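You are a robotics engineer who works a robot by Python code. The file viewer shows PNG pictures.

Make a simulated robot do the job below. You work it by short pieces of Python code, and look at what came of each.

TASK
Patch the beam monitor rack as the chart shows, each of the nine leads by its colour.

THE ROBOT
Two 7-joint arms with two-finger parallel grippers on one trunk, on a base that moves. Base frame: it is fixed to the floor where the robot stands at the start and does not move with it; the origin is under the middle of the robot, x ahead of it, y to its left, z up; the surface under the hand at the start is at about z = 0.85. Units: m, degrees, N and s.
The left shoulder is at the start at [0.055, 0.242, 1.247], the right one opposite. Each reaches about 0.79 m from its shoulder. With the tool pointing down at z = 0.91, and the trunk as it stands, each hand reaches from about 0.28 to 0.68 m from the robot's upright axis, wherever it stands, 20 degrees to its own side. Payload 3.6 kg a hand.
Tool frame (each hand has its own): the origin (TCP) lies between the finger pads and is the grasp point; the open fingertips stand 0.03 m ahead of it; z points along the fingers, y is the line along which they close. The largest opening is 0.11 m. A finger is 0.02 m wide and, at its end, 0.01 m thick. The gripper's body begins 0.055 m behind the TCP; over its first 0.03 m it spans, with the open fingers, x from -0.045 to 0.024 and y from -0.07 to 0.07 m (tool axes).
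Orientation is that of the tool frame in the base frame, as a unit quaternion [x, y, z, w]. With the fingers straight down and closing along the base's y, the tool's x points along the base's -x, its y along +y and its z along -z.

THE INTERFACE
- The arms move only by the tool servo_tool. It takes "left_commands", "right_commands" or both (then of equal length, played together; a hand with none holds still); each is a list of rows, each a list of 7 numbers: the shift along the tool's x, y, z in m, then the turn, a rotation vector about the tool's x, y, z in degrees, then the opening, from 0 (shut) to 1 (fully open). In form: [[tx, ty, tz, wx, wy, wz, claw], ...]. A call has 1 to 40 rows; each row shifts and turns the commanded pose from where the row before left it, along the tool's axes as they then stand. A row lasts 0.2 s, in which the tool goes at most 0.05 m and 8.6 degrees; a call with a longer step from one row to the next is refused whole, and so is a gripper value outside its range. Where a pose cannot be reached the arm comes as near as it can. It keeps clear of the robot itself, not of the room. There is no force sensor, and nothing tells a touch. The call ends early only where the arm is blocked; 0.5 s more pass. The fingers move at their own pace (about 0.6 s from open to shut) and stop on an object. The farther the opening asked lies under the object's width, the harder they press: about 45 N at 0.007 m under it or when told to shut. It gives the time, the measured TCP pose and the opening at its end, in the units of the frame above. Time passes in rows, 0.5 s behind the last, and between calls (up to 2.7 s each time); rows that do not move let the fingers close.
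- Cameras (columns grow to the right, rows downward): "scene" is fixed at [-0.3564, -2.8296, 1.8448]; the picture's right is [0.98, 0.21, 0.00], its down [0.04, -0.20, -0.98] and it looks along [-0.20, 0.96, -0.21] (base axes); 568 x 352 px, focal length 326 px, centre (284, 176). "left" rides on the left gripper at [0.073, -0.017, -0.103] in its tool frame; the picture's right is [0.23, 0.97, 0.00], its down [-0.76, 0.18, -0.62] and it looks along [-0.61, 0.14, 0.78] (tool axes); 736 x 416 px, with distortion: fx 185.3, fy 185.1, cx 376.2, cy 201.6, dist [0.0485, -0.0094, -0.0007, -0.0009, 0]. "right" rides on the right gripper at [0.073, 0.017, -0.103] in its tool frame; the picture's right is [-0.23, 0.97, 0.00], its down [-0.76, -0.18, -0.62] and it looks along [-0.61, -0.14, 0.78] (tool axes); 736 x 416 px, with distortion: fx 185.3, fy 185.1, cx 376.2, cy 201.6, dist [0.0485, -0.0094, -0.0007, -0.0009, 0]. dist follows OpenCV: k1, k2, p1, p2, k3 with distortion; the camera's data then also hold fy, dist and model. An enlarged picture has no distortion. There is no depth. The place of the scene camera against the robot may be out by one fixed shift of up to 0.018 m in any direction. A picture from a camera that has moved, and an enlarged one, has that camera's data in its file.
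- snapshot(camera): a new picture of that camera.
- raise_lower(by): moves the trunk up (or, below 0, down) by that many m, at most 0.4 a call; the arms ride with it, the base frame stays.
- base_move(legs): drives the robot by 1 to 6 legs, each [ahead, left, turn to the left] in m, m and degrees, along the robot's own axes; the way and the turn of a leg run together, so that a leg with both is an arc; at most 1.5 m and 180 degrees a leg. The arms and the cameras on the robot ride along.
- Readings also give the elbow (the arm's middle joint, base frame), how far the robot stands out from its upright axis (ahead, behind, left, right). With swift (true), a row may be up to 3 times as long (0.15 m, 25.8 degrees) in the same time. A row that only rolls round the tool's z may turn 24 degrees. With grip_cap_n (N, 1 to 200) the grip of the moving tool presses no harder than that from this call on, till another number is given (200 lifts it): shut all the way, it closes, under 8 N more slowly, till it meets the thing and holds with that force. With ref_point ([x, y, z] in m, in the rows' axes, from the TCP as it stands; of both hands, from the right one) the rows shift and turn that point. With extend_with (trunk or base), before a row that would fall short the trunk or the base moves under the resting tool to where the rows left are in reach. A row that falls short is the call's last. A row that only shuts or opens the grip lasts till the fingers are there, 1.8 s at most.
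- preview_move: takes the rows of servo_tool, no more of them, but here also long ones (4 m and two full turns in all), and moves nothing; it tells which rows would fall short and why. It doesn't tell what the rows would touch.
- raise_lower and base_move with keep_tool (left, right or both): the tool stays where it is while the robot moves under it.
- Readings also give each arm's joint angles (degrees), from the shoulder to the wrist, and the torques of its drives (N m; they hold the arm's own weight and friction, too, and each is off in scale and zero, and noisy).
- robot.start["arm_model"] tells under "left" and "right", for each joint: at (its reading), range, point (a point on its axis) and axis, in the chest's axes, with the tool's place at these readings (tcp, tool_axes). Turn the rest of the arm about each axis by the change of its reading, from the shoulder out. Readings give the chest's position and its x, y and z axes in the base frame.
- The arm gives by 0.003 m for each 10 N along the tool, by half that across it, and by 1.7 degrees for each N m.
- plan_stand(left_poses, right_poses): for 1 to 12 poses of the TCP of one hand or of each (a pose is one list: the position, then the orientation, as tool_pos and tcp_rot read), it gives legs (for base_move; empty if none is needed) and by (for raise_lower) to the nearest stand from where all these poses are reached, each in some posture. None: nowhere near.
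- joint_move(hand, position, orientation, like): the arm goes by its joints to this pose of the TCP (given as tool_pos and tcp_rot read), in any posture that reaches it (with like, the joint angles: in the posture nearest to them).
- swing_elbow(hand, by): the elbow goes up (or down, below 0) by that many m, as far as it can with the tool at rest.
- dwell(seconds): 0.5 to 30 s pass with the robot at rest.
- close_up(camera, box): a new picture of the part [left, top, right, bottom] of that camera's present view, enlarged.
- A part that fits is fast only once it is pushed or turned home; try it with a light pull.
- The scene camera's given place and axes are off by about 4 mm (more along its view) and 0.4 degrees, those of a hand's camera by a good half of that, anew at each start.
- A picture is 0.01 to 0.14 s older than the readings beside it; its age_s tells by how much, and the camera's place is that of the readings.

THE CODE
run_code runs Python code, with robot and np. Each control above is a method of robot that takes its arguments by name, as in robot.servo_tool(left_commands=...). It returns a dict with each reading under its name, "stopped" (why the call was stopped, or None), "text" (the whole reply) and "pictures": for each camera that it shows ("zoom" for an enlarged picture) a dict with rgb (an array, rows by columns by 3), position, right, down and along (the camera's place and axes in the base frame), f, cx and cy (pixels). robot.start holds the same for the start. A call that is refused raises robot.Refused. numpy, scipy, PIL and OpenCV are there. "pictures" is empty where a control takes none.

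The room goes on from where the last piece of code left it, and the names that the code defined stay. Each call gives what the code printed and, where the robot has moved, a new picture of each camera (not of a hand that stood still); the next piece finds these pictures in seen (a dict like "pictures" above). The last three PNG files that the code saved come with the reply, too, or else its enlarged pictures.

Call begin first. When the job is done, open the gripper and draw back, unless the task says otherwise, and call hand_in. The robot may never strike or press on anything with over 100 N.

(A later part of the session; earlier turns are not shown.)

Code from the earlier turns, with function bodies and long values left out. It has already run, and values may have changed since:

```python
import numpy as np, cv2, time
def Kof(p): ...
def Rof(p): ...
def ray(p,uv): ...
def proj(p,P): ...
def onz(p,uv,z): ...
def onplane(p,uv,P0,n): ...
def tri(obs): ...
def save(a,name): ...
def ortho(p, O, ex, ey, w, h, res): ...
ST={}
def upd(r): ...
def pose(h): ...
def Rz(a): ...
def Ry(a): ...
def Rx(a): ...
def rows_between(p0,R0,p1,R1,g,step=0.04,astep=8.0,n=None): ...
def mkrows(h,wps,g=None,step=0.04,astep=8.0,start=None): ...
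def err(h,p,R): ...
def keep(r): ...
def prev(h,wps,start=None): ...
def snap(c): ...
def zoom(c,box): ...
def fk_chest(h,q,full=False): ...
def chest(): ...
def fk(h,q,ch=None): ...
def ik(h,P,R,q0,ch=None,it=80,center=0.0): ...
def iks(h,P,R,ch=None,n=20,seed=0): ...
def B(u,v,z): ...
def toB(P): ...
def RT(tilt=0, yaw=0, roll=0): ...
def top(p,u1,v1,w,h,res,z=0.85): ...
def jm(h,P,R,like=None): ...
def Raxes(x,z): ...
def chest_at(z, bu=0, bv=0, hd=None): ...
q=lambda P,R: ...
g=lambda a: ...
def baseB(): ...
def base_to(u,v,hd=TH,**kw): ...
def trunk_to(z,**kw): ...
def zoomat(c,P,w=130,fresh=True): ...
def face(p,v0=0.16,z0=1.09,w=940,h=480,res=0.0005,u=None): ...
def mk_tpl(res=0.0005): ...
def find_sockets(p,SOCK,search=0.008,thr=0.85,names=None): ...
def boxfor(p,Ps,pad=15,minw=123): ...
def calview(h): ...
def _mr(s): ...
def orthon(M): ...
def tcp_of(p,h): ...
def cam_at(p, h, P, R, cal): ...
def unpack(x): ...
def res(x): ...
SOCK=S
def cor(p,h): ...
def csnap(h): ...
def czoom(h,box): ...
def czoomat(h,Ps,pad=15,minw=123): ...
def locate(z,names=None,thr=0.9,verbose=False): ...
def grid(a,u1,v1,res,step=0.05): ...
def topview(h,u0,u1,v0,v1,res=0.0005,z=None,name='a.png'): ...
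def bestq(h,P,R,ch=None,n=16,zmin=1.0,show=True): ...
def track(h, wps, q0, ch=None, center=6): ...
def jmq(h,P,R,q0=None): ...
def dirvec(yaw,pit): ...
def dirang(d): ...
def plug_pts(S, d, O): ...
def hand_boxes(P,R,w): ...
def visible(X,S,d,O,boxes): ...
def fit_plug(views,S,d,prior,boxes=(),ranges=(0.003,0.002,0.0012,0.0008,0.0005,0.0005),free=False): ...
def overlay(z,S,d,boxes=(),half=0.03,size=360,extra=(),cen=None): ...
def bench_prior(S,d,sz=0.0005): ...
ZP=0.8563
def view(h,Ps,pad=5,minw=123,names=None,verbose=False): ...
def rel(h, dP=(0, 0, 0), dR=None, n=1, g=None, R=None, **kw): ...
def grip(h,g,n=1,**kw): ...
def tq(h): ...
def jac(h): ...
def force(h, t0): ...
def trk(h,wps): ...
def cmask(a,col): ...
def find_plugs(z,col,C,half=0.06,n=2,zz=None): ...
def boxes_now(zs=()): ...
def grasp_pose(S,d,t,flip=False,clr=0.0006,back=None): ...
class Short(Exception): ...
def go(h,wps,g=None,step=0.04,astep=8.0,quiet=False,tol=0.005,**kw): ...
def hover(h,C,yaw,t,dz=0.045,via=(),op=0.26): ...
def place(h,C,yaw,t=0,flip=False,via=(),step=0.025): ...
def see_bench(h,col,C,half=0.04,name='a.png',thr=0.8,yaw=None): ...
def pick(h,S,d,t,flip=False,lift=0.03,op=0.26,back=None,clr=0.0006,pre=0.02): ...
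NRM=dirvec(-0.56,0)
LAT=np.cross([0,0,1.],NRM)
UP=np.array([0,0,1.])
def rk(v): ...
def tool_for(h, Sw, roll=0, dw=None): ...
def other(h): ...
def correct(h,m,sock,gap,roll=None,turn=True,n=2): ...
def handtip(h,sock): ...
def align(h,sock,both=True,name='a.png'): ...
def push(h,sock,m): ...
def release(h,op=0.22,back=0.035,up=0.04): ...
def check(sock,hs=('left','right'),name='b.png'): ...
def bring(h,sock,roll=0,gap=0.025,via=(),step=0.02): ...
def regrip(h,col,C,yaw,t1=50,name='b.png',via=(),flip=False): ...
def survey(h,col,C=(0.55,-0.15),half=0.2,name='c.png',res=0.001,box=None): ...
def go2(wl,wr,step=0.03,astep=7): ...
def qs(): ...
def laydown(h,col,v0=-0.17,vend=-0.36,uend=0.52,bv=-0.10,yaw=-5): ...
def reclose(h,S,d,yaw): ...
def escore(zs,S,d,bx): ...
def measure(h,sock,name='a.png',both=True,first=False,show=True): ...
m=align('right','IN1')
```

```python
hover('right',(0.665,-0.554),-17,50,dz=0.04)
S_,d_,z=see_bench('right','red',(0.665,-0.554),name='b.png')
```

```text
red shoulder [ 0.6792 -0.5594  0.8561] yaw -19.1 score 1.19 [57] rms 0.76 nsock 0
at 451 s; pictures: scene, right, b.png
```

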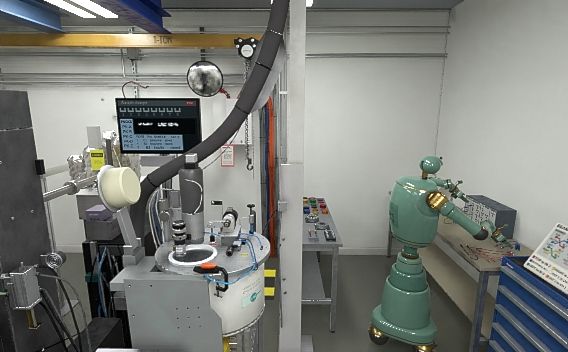

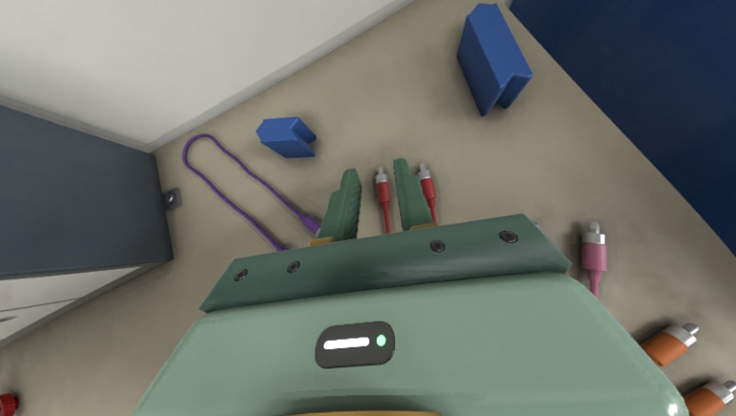

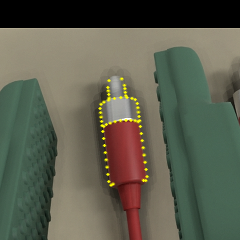

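```python
pick('right',S_,d_,50,lift=0.04)
go('left',[(B(0.46,-0.22,1.10),RT(50,-25))])
go('right',[(B(0.60,-0.53,1.0),RT(45,-10)),(B(0.53,-0.51,1.10),RT(40,0))],step=0.015)
box=[465,205,535,275]
z1=zoom('scene',box)
trunk_to(1.35)
z2=zoom('scene',box);save(np.hstack([z1['rgb'],z2['rgb']]),'a.png');qs()
```

```text
pick right err [-1.3  0.1 -0. ] force [-0.4  0.1  0.2] width 0.0103
left at [ 0.4589 -0.2208  1.1004] err [-1.1 -0.8  0.4] [ 0.3  0.1 -0.1] w 0.0243 q [ 78  65 -77 143  63 -76 -99]
right at [ 0.529  -0.5108  1.1012] err [-1.  -0.8  1.2] [ 0.2 -0.2  0. ] w 0.0103 q [  67   28  -58  121   83 -133  -64]
trunk None [0.1229, -0.3813, 1.3497]
{'left': (array([ 0.46 , -0.221,  1.199]), array([  69,   62,  -71,  138,   64,  -76, -104]), array([0.22, 0.11, 1.29])), 'right': (array([ 0.53 , -0.51 ,  1.201]), array([  79,   33,  -75,  116,   81, -114,  -66]), array([ 0.33, -0.79,  1.29]))}
at 461 s; pictures: scene, right, left, a.png
```

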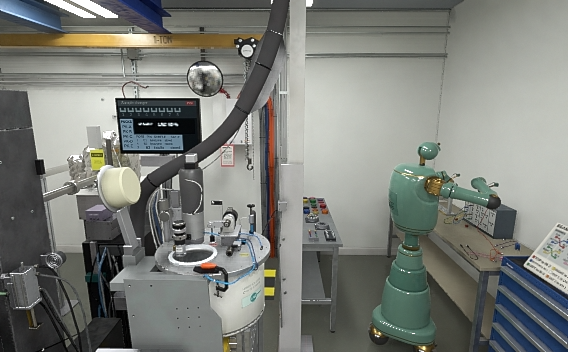

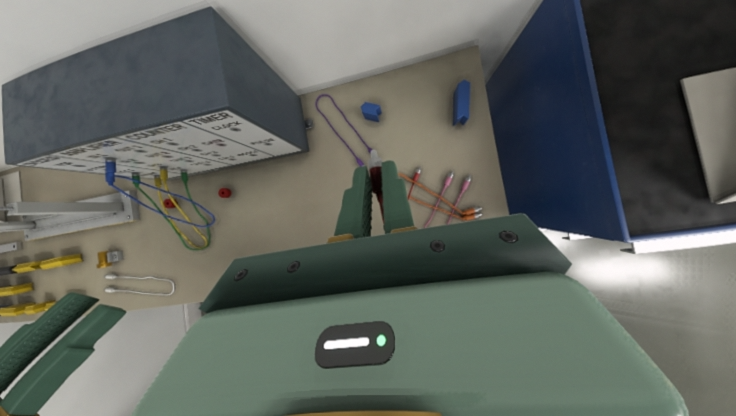

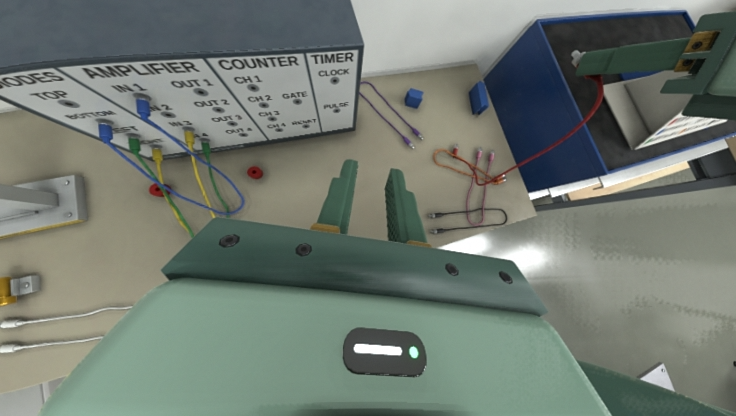

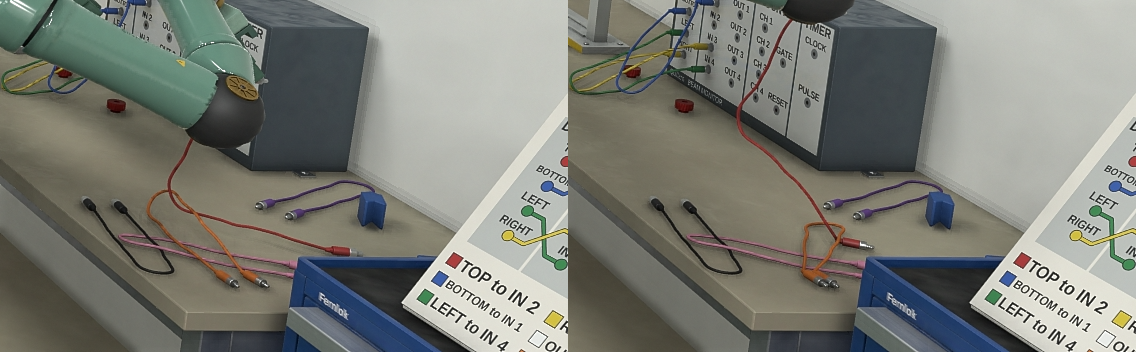

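```python
go('right',[(B(0.47,-0.49,1.23),RT(40,0))],step=0.012)
z1=zoom('scene',box)
trunk_to(1.42)
z2=zoom('scene',box);save(np.hstack([z1['rgb'],z2['rgb']]),'a.png')
```

```text
right at [ 0.4692 -0.4911  1.2309] err [-0.8 -1.1  0.9] [ 0.1  0.2 -0.5] w 0.0103 q [  88   31  -79  126   95 -125  -47]
trunk None [0.1147, -0.3842, 1.4208]
at 466 s; pictures: scene, right, left, a.png
```

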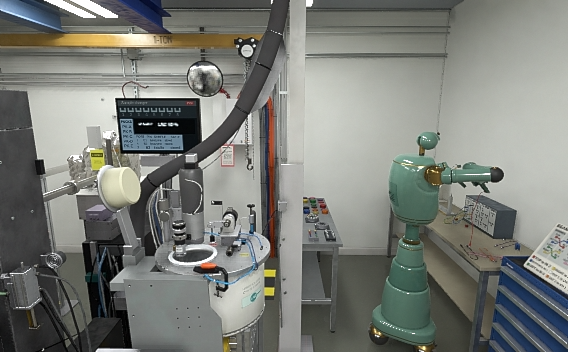

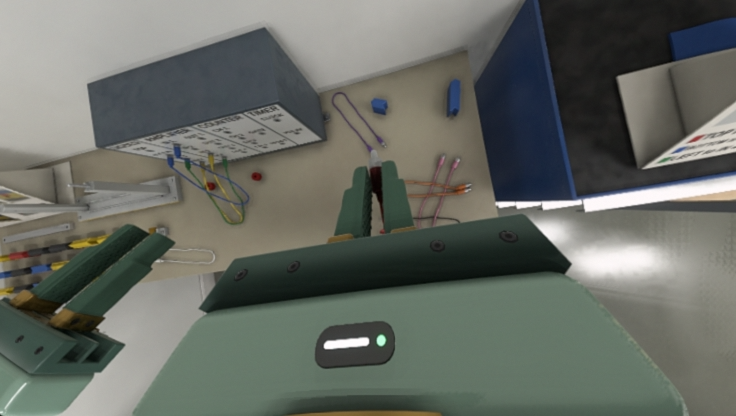

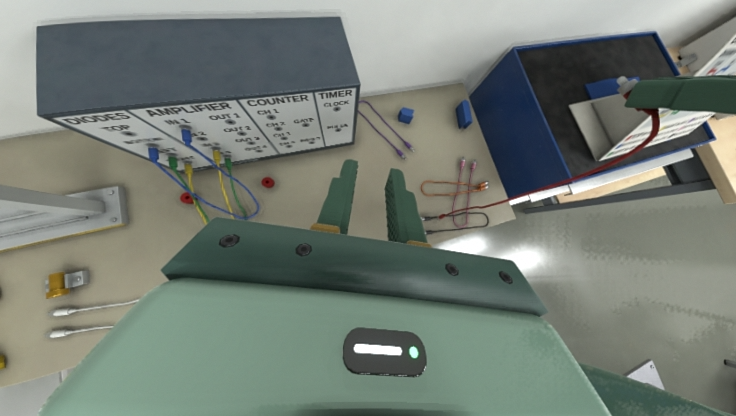

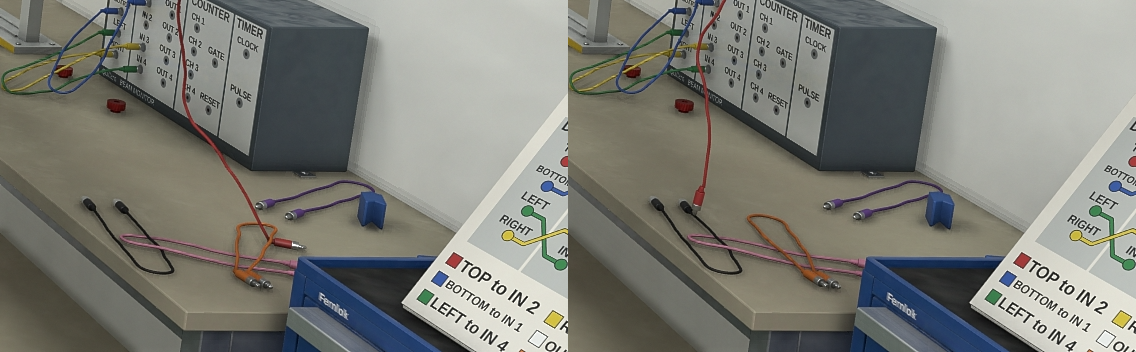

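```python
def laydown2(h,v0=-0.19,vend=-0.38,uend=0.50,bv=-0.14,u0=0.55):
    zt=pose(h)[0][2];R=RT(50,0)
    base_to(0.02,bv)
    go(h,[(B(u0,v0,zt),R)],step=0.012,quiet=True)
    robot.dwell(seconds=1.5)
    trunk_to(ST['chest position'][2]-(zt-1.28))
    go(h,[(B(u0-0.04,v0-0.01,1.22),R),(B(0.48,v0-0.02,1.12),R)],step=0.015,quiet=True)
    trunk_to(1.27)
    go(h,[(B(0.48,(v0+vend)/2,0.97),R),(B(uend,vend,0.905),RT(50,-8))],step=0.015,quiet=True)
trunk_to(1.49)
go('left',[(B(0.48,-0.15,pose('left')[0][2]),RT(50,0))])
laydown2('right')
go('left',[(B(0.50,-0.02,1.08),RT(50,0))])
L=survey('left','red',(0.55,-0.2))
```

```text
trunk None [0.111, -0.3849, 1.4908]
left at [ 0.4824 -0.1504  1.3407] err [ 2.4 -0.4  0.3] [ 0.3  0.2 -0.3] w 0.0243 q [ 64  62 -67 134  64 -95 -82]
base None [ 0.018 -0.142 11.9  ]
trunk None [0.0592, -0.1319, 1.3988]
trunk None [0.0789, -0.1281, 1.2698]
left at [ 0.4999 -0.0221  1.0796] err [-0.1 -2.1 -0.4] [-0.   0.2  0.2] w 0.0243 q [  62   34  -69  128   60 -121  -64]
red [(array([ 0.634, -0.036]), -180, 0.92)]
at 492 s; pictures: scene, right, left, c.png
```

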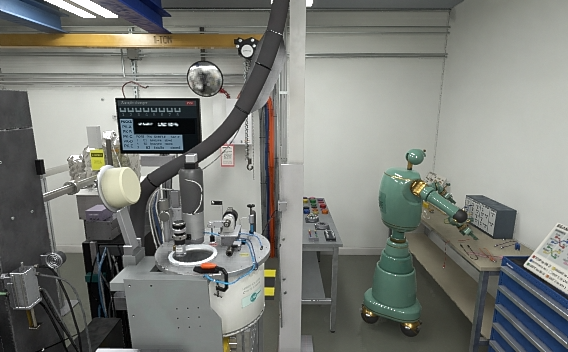

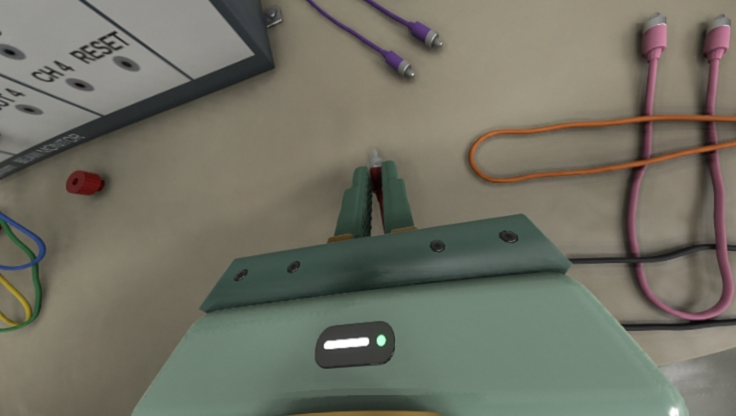

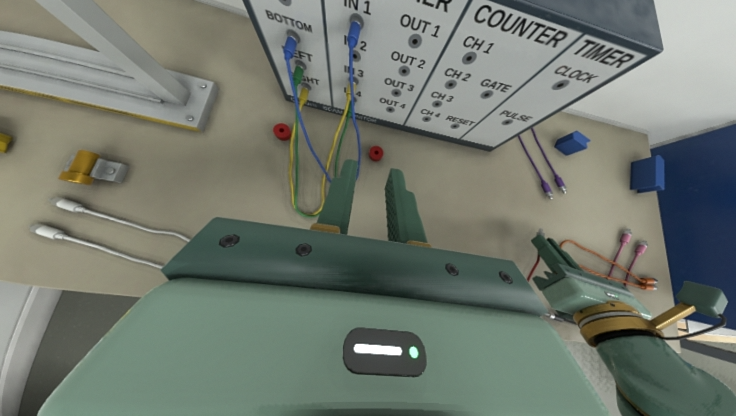

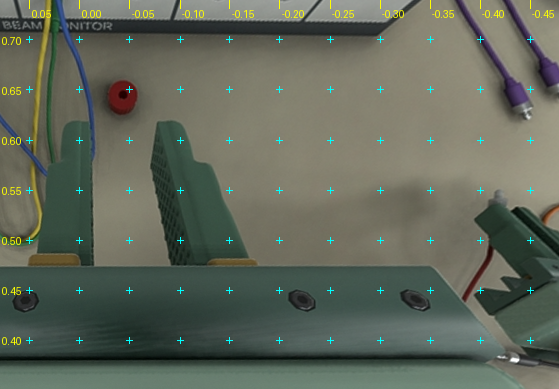

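```python
z=zoom('scene',[420,205,520,300]);save(z['rgb'],'a.png')
go('left',[(B(0.44,-0.08,1.06),RT(15,-20))])
```

```text
left at [ 0.44   -0.0775  1.0605] err [0.  2.5 0.5] [ 0.1 -0.2  0. ] w 0.0243 q [  72   26  -70  118  106 -126  -73]
at 497 s; pictures: scene, left, a.png
```

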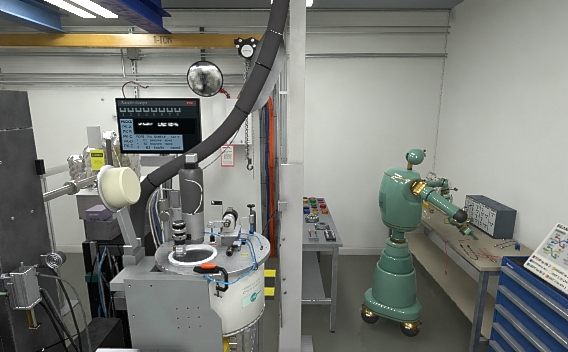

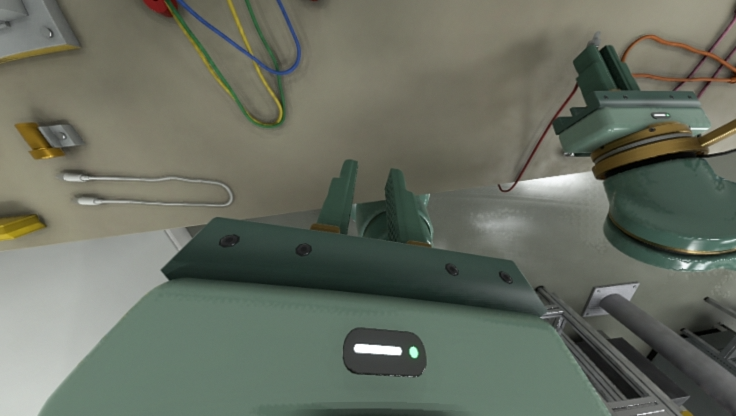

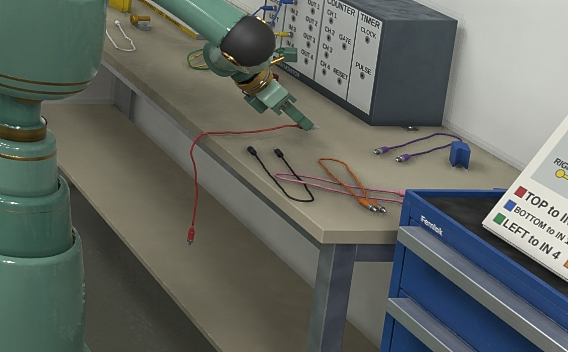

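```python
go('left',[(B(0.48,0.05,1.12),RT(50,0))])
go('right',[(B(0.50,-0.30,1.0),RT(50,0)),(B(0.50,-0.24,1.14),RT(50,0))],step=0.015)
trunk_to(1.48)
go('right',[(B(0.61,-0.19,1.35),RT(50,0))],step=0.012)
robot.dwell(seconds=3)
box=[425,165,525,265]
z1=zoom('scene',box)
trunk_to(1.41)
z2=zoom('scene',box);save(np.hstack([z1['rgb'],z2['rgb']]),'a.png');qs()
```

```text
left at [0.4811 0.0496 1.1167] err [ 1.1 -0.4 -3.3] [-0.1  0.1 -0.2] w 0.0243 q [  61   49  -60  138   68 -118  -70]
right at [ 0.4993 -0.2387  1.1398] err [-0.7  1.3 -0.2] [-0.2 -0.1 -0.4] w 0.0103 q [  85   32  -81  128   78 -123  -50]
trunk None [0.0544, -0.1333, 1.4791]
right at [ 0.6102 -0.1895  1.3512] err [0.2 0.5 1.2] [ 0.2 -0.3  0.1] w 0.0103 q [ 85  19 -84  92  66 -95 -76]
trunk None [0.0591, -0.1324, 1.4103]
{'left': (array([0.48 , 0.051, 1.26 ]), array([  66,   50,  -69,  134,   66, -109,  -71]), array([0.26, 0.32, 1.33])), 'right': (array([ 0.61 , -0.19 ,  1.283]), array([ 82,  18, -79,  93,  64, -99, -77]), array([ 0.35, -0.46,  1.37]))}
at 517 s; pictures: scene, right, left, a.png
```

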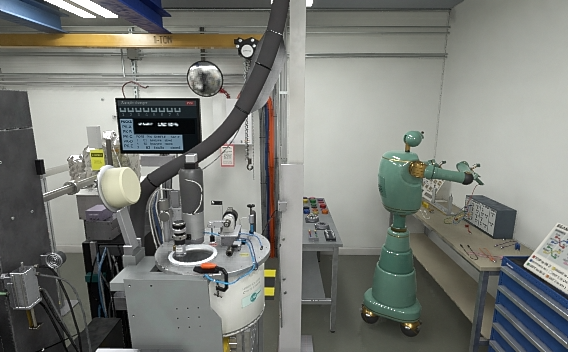

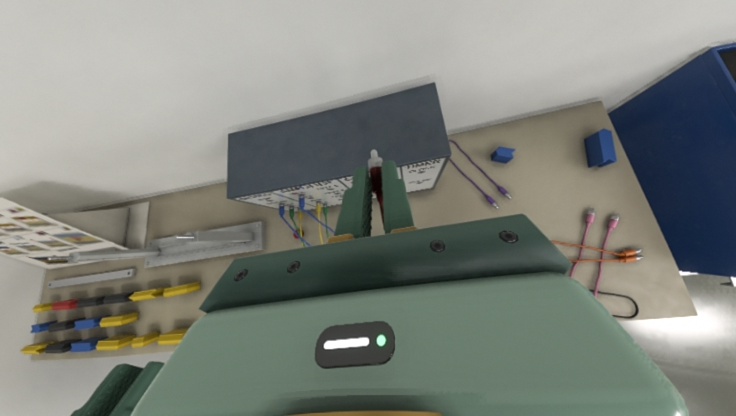

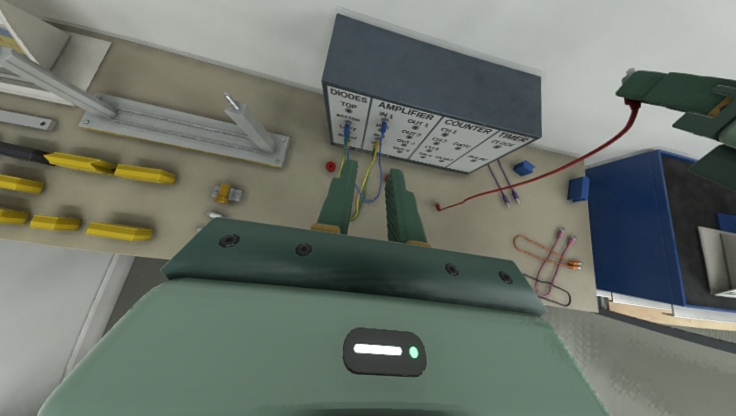

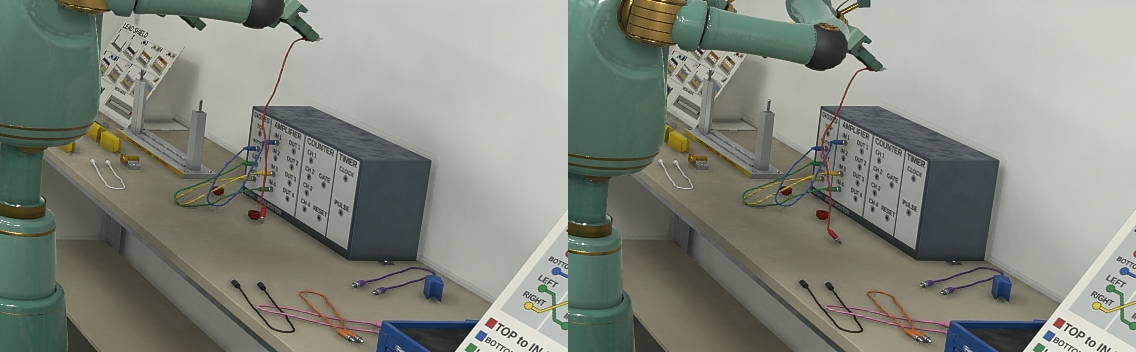

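```python
go('right',[(B(0.57,-0.20,1.20),RT(50,0)),(B(0.53,-0.21,1.14),RT(50,0))],step=0.015)
z1=zoom('scene',box)
trunk_to(1.28)
go('right',[(B(0.52,-0.28,0.96),RT(50,0))],step=0.015)
z2=zoom('scene',box);save(np.hstack([z1['rgb'],z2['rgb']]),'a.png')
go('left',[(B(0.50,-0.02,1.10),RT(50,0))])
L=survey('left','red',(0.55,-0.25),0.17)
```

```text
right at [ 0.5282 -0.2102  1.1383] err [-1.8 -0.2 -1.7] [0.2 0.2 0.1] w 0.0103 q [ 66  26 -89 107  46 -98 -63]
trunk None [0.0776, -0.1284, 1.2801]
right at [ 0.5199 -0.2789  0.9581] err [-0.1  1.1 -1.9] [0.  0.2 0. ] w 0.0103 q [ 55  38 -82 114  33 -91 -70]
left at [ 0.4994 -0.0192  1.1012] err [-0.6  0.8  1.2] [ 0.3 -0.2  0.1] w 0.0243 q [  68   36  -74  128   63 -119  -61]
red [(array([ 0.631, -0.045]), 156, 0.88)]
at 526 s; pictures: scene, right, left, a.png, c.png
```

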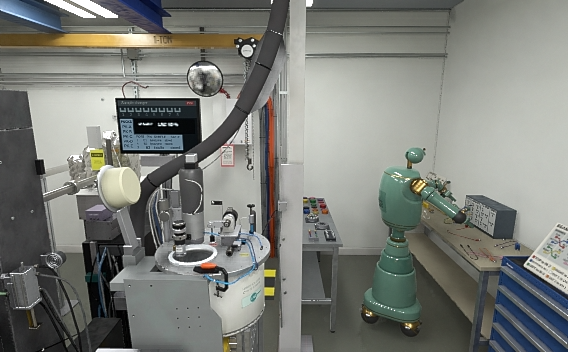

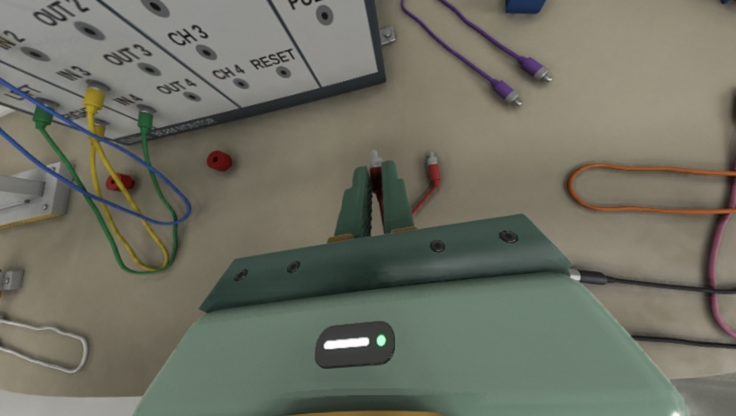

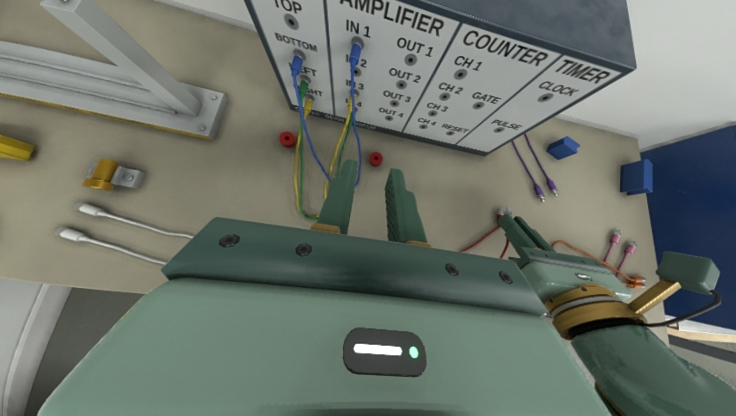

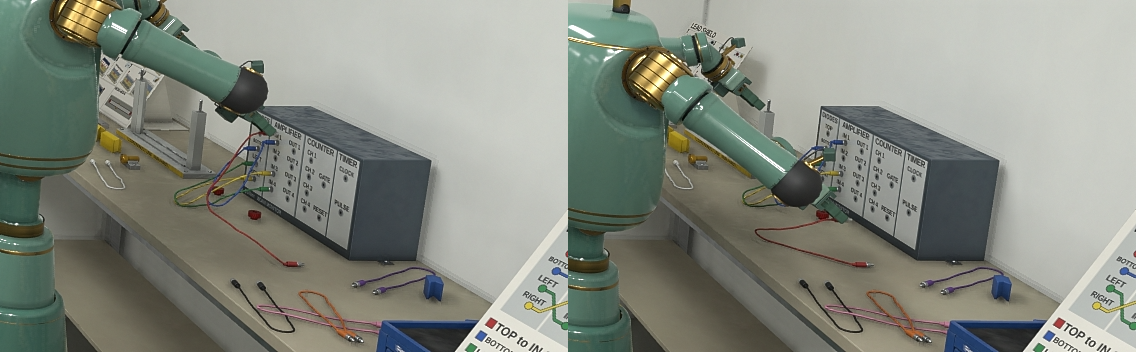

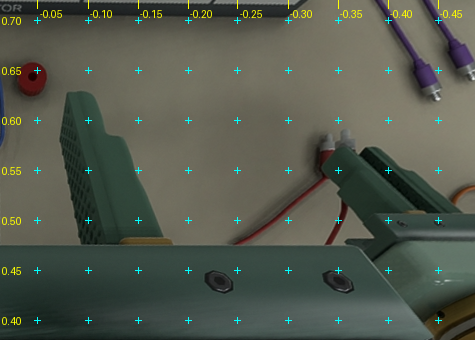

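```python
go('left',[(B(0.50,0.10,1.12),RT(50,0))])
place('right',(0.565,-0.20),0,t=50)
go('right',[(B(0.50,-0.25,1.0),RT(45,0))])
L=survey('right','red',(0.57,-0.25),0.13,box=(0.42,0.72,-0.45,-0.08))
```

```text
left at [0.5009 0.1005 1.1191] err [ 0.9  0.5 -0.9] [-0.4 -0.3 -0.2] w 0.0243 q [ 67  61 -68 134  61 -95 -80]
right at [ 0.5001 -0.2511  0.9999] err [ 0.1 -1.1 -0.1] [0.1 0.1 0.3] w 0.0285 q [  55   33  -75  119   48 -107  -69]
red [(array([ 0.573, -0.289]), -6, 0.77)]
at 533 s; pictures: scene, right, left, c.png
```

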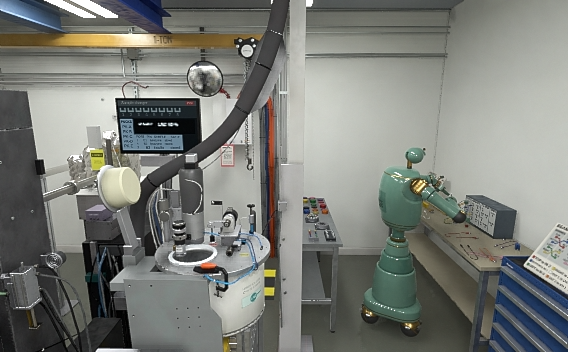

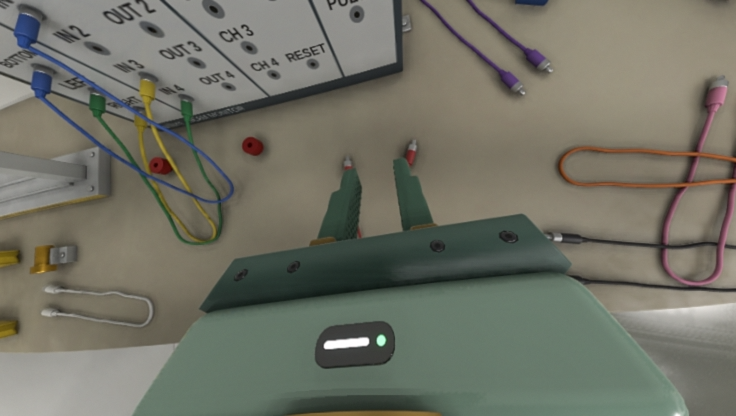

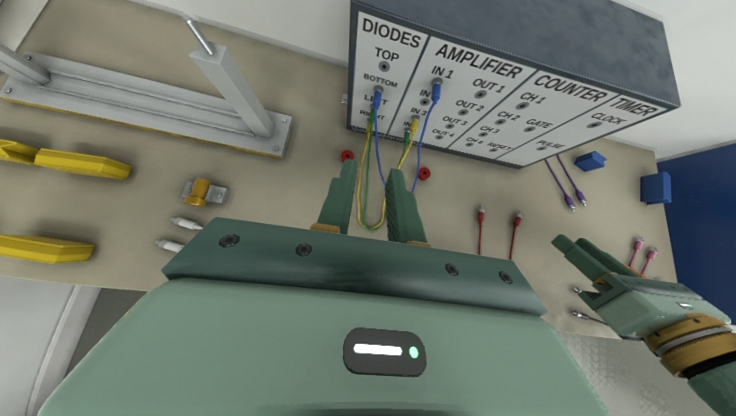

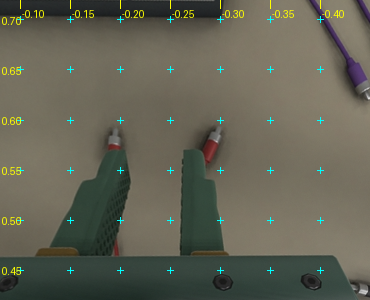

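```python
def look(h,col,C,yaw,t=50,via=(),name='b.png'):
    for i in range(3):
        hover(h,C,yaw,t,dz=0.04,via=via if i==0 else ())
        S,d,z=see_bench(h,col,C,name=name,thr=0.6,yaw=yaw)
        C2=toB(S-d*0.016)[:2];y2=dirang(d)[0];y2=yaw+(y2-yaw+180)%360-180
        if np.linalg.norm(C2-C)<0.007 and abs(y2-yaw)<12: return S,d
        C,yaw=C2,y2
    raise Short('unsteady')
S_,d_=look('right','red',(0.573,-0.292),-20)
pick('right',S_,d_,50,lift=0.015)
go('right',[(B(0.55,-0.39,0.90),RT(50,-5))],step=0.015)
base_to(0.02,-0.2,keep_tool='right')
go('left',[(B(0.50,-0.10,1.05),RT(50,0))])
L=survey('left','red',(0.57,-0.24),0.09,name=None)
C=toB(L[0][0]-L[0][1]*0.016)[:2];yw=dirang(L[0][1])[0]
assert C[1]>-0.24
S_,d_=look('left','red',C,yw,name='a.png')
```

```text
red shoulder [ 0.5848 -0.2969  0.8561] yaw -25.2 score 1.12 [57] rms 0.81 nsock 7
pick right err [ 0.5  0.3 -0.2] force [-2.5 -1.   2.3] width 0.0101
right at [ 0.5489 -0.3889  0.9   ] err [-1.1  1.1  0. ] [-0.2  0.1 -0.2] w 0.0101 q [ 54  48 -86 102  22 -69 -72]
base None [ 0.025 -0.202 11.7  ]
left at [ 0.4988 -0.1002  1.0512] err [-1.2 -0.2  1.2] [ 0.2 -0.1 -0. ] w 0.0243 q [  62   32  -77  124   52 -116  -62]
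red [(array([ 0.573, -0.217]), 0, 1.34)]
red shoulder [ 0.5882 -0.2191  0.8561] yaw -2.2 score 1.35 [54] rms 0.79 nsock 1
at 544 s; pictures: scene, right, left, b.png, a.png
```

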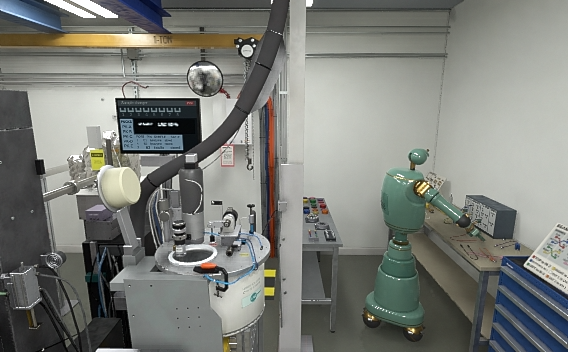

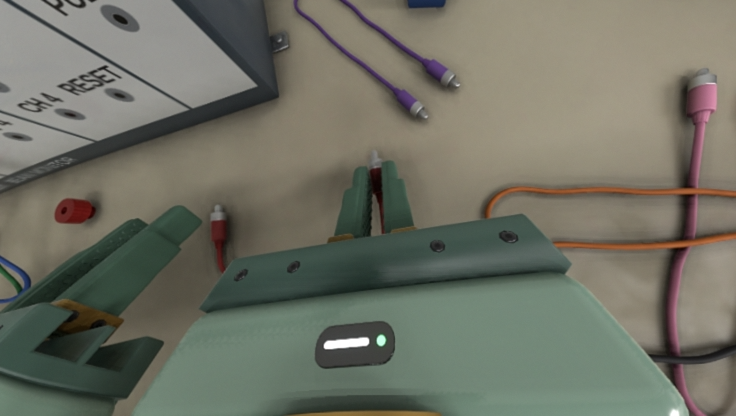

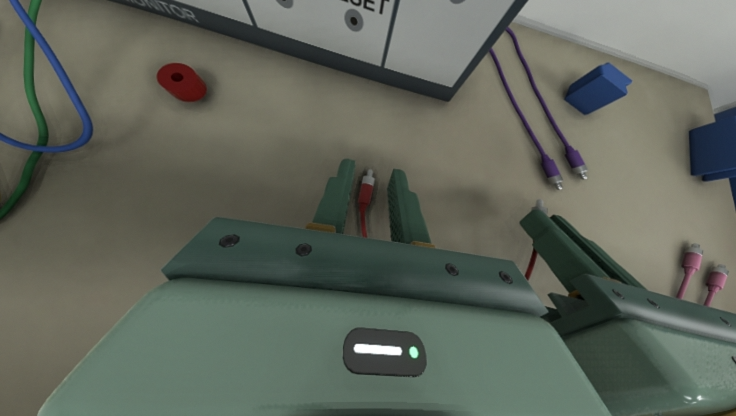

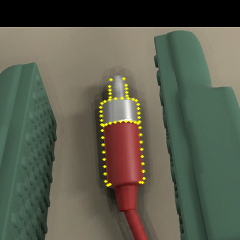

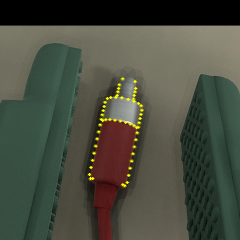

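```python
pick('left',S_,d_,50,lift=0.03)
go2((B(0.55,-0.15,1.0),RT(50,0)),(B(0.55,-0.39,1.0),RT(50,0)))
go2((B(0.54,-0.11,1.20),RT(50,0)),(B(0.54,-0.36,1.20),RT(50,0)))
base_to(0.02,0.04)
P,R=tool_for('right',SOCK['IN2']-NRM*0.028,45)
go2((B(0.60,0.17,1.09),RT(52,-5)),(P-NRM*0.015-LAT*0.05+UP*0.025,R),step=0.02)
go('right',[(P-LAT*0.012+UP*0.003,R),(P,R)],step=0.012)
m=align('right','IN2')
z=zoom('scene',[430,190,500,240]);save(z['rgb'],'c.png')
```

```text
pick left err [ 0.2  0.4 -0.6] force [0.3 0.5 1.7] width 0.0104
base None [ 0.018  0.044 11.6  ]
right at [0.647  0.0051 0.9999] err [-0.2  1.3 -0.8] [-0.1  0.3  0.2] w 0.0101 q [ 55  22 -65  82  32 -41 -79]
right IN2 tip(in,left,up) mm [-19.3   0.1   0.2] yaw -0.4 pitch 0.4 held [ 7.5  0.7 37.4] sc [1.   0.86] nsock [5, 12]
right IN2 tip(in,left,up) mm [-4.2  0.2  0.4] yaw 0.8 pitch -1.0 held [ 7.3  0.6 37.3] sc [0.79 0.72] nsock [5, 9]
at 559 s; pictures: scene, right, left, a.png, c.png
```

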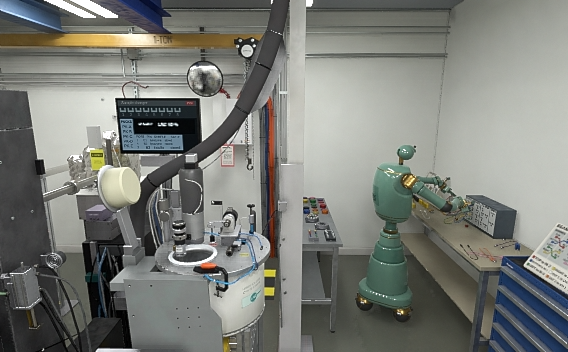

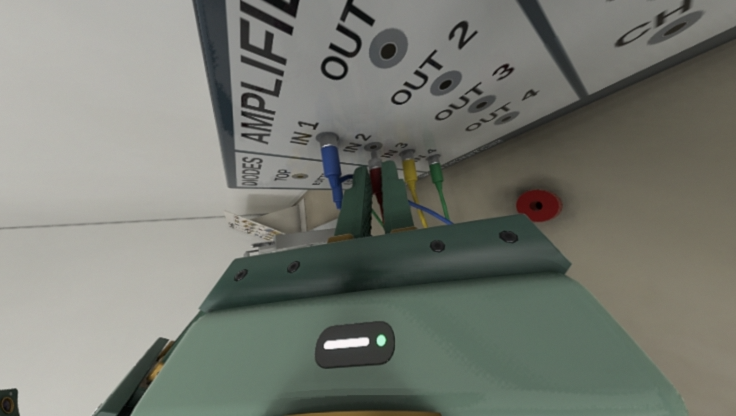

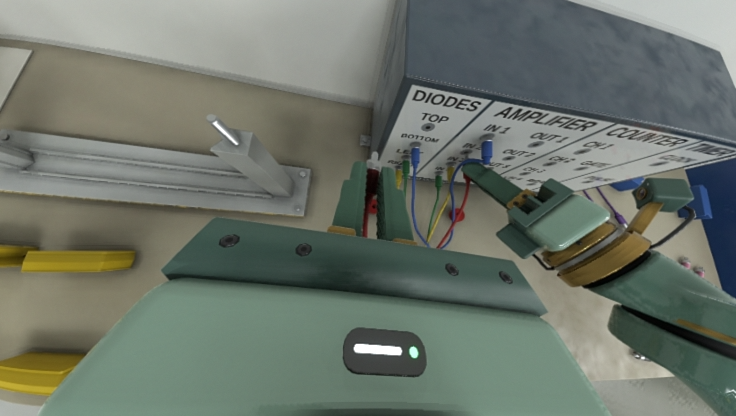

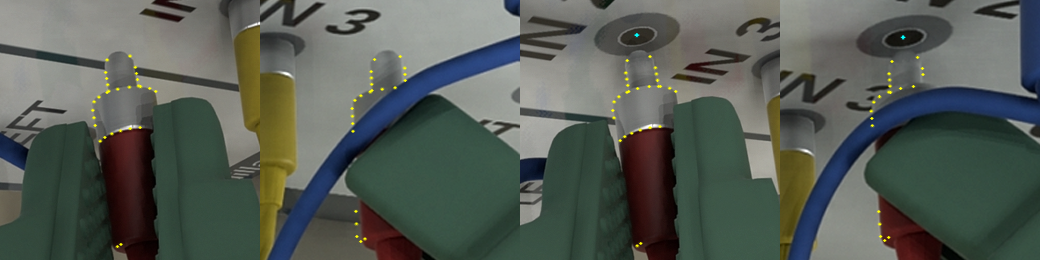

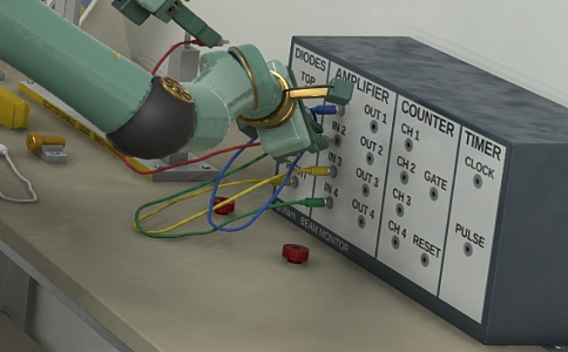

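```python
push('right','IN2',m);release('right',op=0.18)
go('right',[(B(0.60,-0.08,1.04),RT(52,5,-20)),(B(0.60,-0.10,1.06),RT(52,5))],step=0.02)
check('IN2');check('IN1',name=None)
bring('left','TOP')
m=align('left','TOP')
```

```text
[-1.4  0.3  0.1] (2.5, array([ 0.7, -0.2,  0.1]), -2) (4.5, array([ 1.9, -0.2,  0.1]), -6) (7.5, array([ 3.7, -0.1, -0.1]), -9) (10.5, array([ 4.7, -0.2,  0.1]), -17) (12.5, array([ 8.1, -0.2, -0. ]), -14) (14.5, array([ 8.5, -0.1, -0.1]), -14) (16.5, array([ 8.6, -0.1, -0.1]), -25)
pull test [ 8.6 -0.2 -0. ] [-1.7 -1.5  3.3]
right at [ 0.6014 -0.0993  1.0604] err [1.4 0.7 0.4] [-0.  -0.   0.1] w 0.0193 q [ 69  37 -76 106  46 -83 -88]
check IN2 [-0.5  0.   0.1] [-0.2 -0.8]
check IN1 [-1.1  0.1  0.2] [-3.9  0.4]
left at [0.6507 0.096  1.0494] err [-0.5 -1.9  2.3] [ 0.3 -0.  -0.2] w 0.0104 q [ 70  16 -73  83  47 -87 -89]
left TOP tip(in,left,up) mm [-16.6  -1.1   2.2] yaw -0.5 pitch 1.1 held [ 7.  -0.2 38.5] sc [0.94 0.82] nsock [13, 13]
left TOP tip(in,left,up) mm [-3.8 -0.4 -0.7] yaw 0.3 pitch -0.2 held [ 6.9 -0.1 38.8] sc [0.81 0.66] nsock [12, 12]
at 572 s; pictures: scene, right, left, b.png, a.png
```

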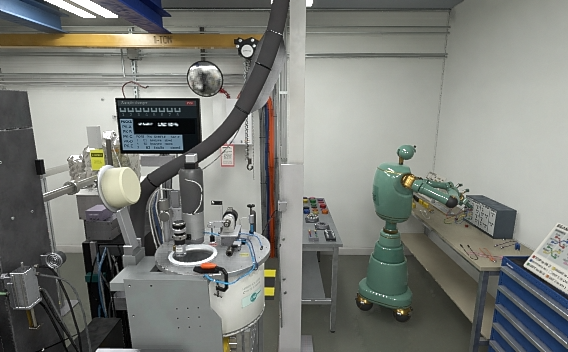

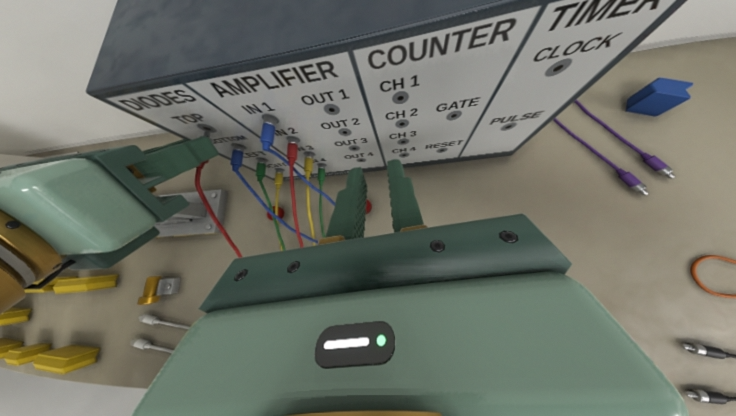

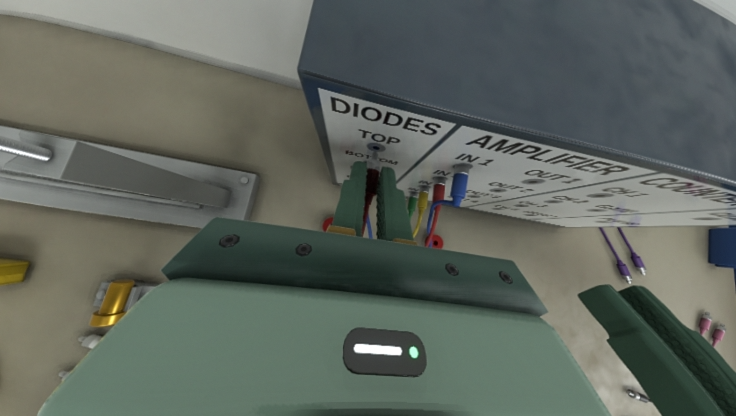

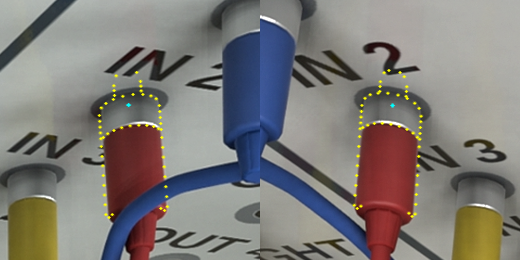

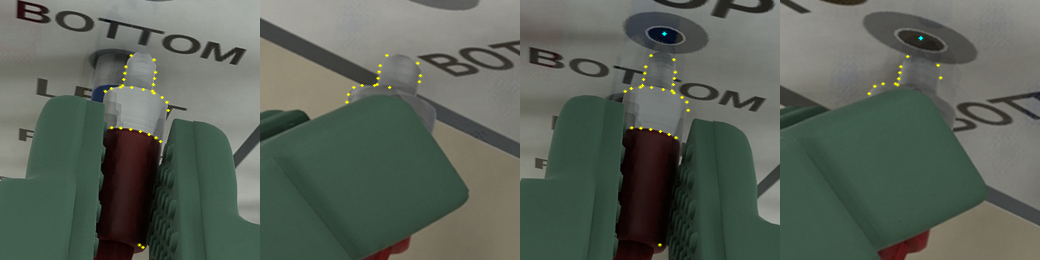

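```python
push('left','TOP',m);release('left');check('TOP')
go2((B(0.50,0.22,1.16),RT(50,0)),(B(0.50,-0.14,1.14),RT(50,0)))
z=zoom('scene',[430,190,500,240]);save(z['rgb'],'c.png')
base_to(0.02,-0.42)
go('right',[(B(0.44,-0.55,1.04),RT(30,0))],g=0.0)
c,a=topview('right',0.34,0.72,-0.76,-0.38,0.0005,z=0.854,name='a.png')
```

```text
[-1.6  0.6  0.3] (2.5, array([ 1.5, -0.7, -0.1]), -3) (5.5, array([ 2.9, -0.6, -0.2]), -5) (8.5, array([ 4.6, -0.2, -0. ]), -7) (10.5, array([ 5.4, -1. , -0.4]), -11) (12.5, array([ 8.3, -0.5, -0.4]), -9) (14.5, array([ 9.2, -0.5, -0.2]), -9) (16.5, array([ 9.3, -1. , -0.6]), -16)
pull test [ 9.3 -0.8 -0.4] [ 2.8 -0.3  1.5]
check TOP [-0.5 -0.3 -0. ] [-0.5 -1.5]
base None [ 0.02  -0.422 12.1  ]
right at [ 0.4402 -0.5486  1.0406] err [0.2 1.4 0.6] [ 0.  -0.2  0.2] w 0.0 q [  70   39  -80  131   81 -118  -55]
at 587 s; pictures: scene, right, left, b.png, c.png, a.png
```

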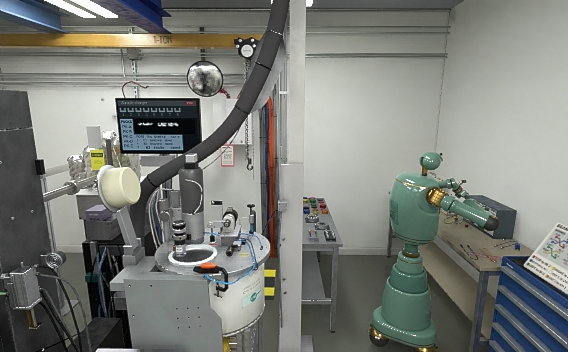

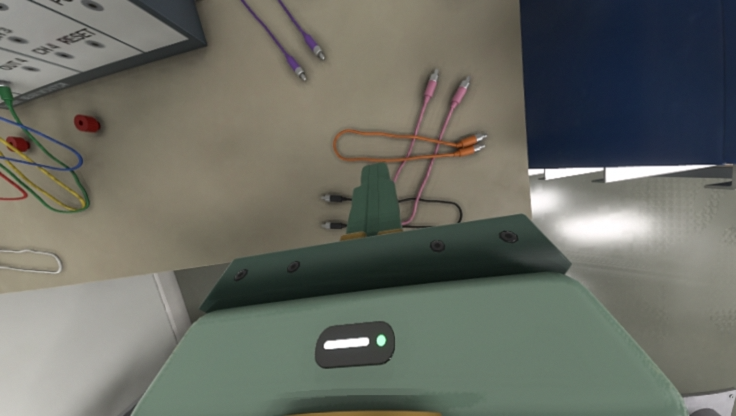

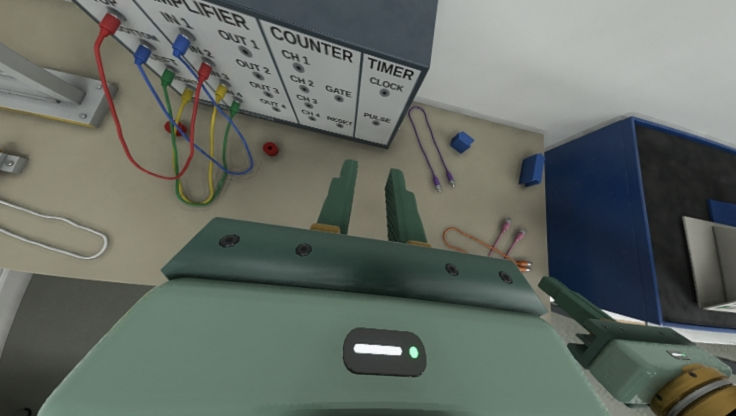

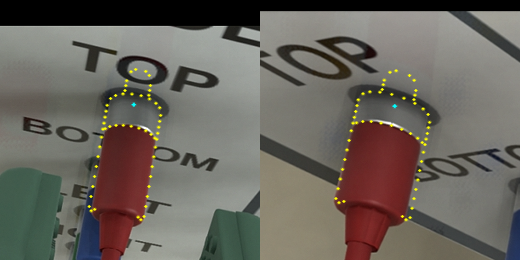

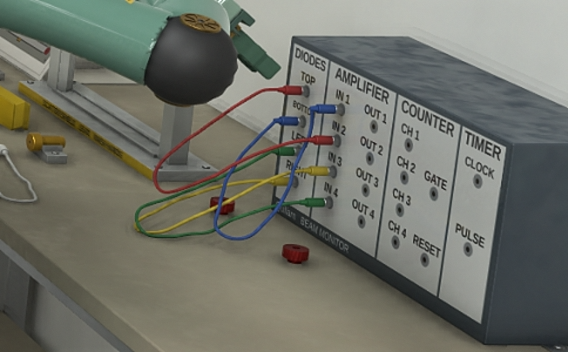

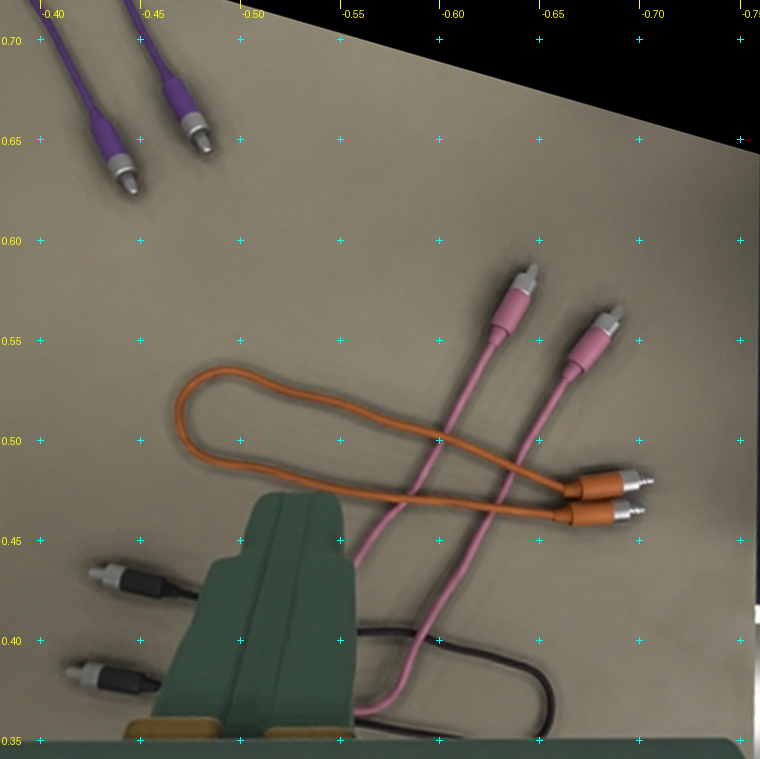

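```python
d=dirvec(-87,0);S=B(0.4705,-0.678,ZP)+d*0.014
P,R=grasp_pose(S,d,0)
go('right',[(B(0.47,-0.66,0.98),RT(0,-80)),(P+[0,0,0.04],R)],g=0.42)
z=czoomat('right',[S+d*0.03,S-d*0.05],20);a=top(z,0.51,-0.63,450,400,0.0002,ZP);save(grid(a,0.51,-0.63,0.0002,0.01),'a.png')
```

```text
right at [ 0.4684 -0.6763  0.9217] err [-2.  -0.3  0.2] [ 0.  0. -0.] w 0.0462 q [ 61  48 -76 100  97 -99 -13]
at 590 s; pictures: scene, right, a.png
```

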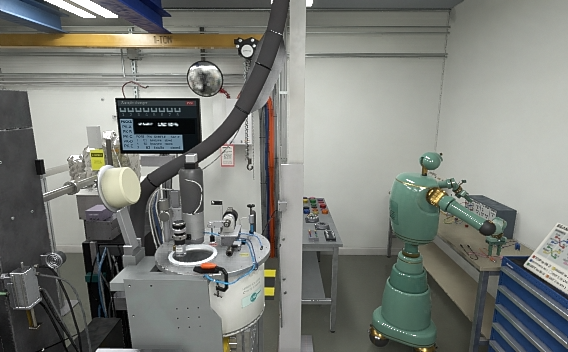

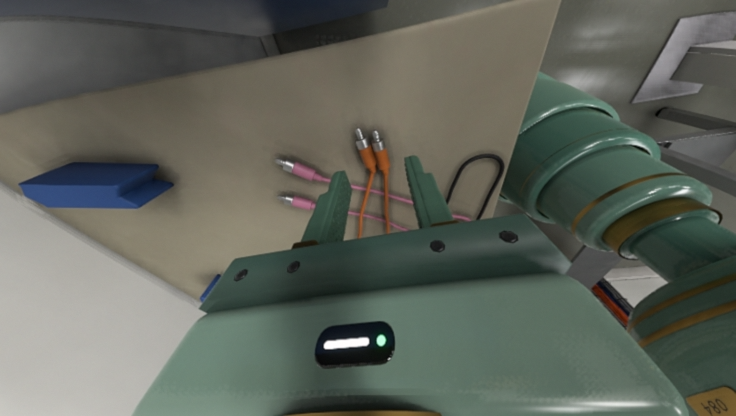

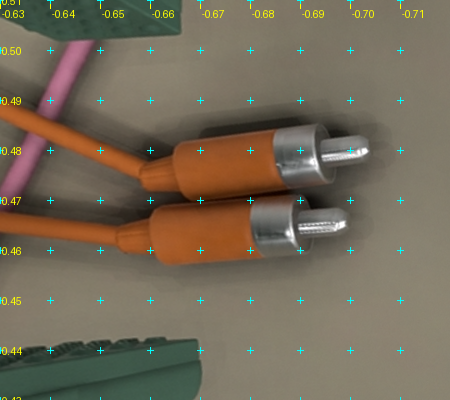

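```python
S=B(0.4712,-0.6765,ZP)+d*0.016;P,R=grasp_pose(S,dirvec(-85,0),0)
go('right',[(P,R)],step=0.012)
print(grip('right',0.0,3,grip_cap_n=12))
rel('right',[0,0,0.09],n=6);print(ST['right_width'])
d2=dirvec(-40,0);P2,R2=grasp_pose(B(0.665,-0.635,ZP)+d2*0.016,d2,0)
trk('right',[(P2+[0,0,0.09],R2),(P2,R2)])
go('right',[(B(0.58,-0.67,0.98),RT(0,-60)),(P2+[0,0,0.06],R2)],step=0.015)
z=zoom('scene',[465,215,535,275]);save(z['rgb'],'a.png')
```

```text
right at [ 0.4733 -0.6773  0.88  ] err [ 2.7 -0.8 -1.5] [-0.   0.3  0. ] w 0.0462 q [ 57  46 -76  94  92 -94 -19]
0.023
0.023
right margin 5 min|q6| 85 err 0.0304 [  73.    1.  -63.    7.   84.  -85. -109.]
right at [ 0.6559 -0.6388  0.9432] err [-9.1 -3.8  1.7] [-0.2  0.2 -1.9] w 0.023 q [  78    4  -70   13   96  -94 -101]
Traceback (most recent call last):
  File "code90", line 7, in <module>
    go('right',[(B(0.58,-0.67,0.98),RT(0,-60)),(P2+[0,0,0.06],R2)],step=0.015)
    ~~^^^^^^^^^^^^^^^^^^^^^^^^^^^^^^^^^^^^^^^^^^^^^^^^^^^^^^^^^^^^^^^^^^^^^^^^
  File "code43", line 12, in go
    if bad: raise Short(str([v for k,v in r.items() if 'reach' in k]))
            ^^^^^^^^^^^^^^^^^^^^^^^^^^^^^^^^^^^^^^^^^^^^^^^^^^^^^^^^^^
Short: ['row 15 (row 15: the arm is stretched; short by 0.01 m and 2.0 degrees)']
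at 603 s; pictures: scene, right
```

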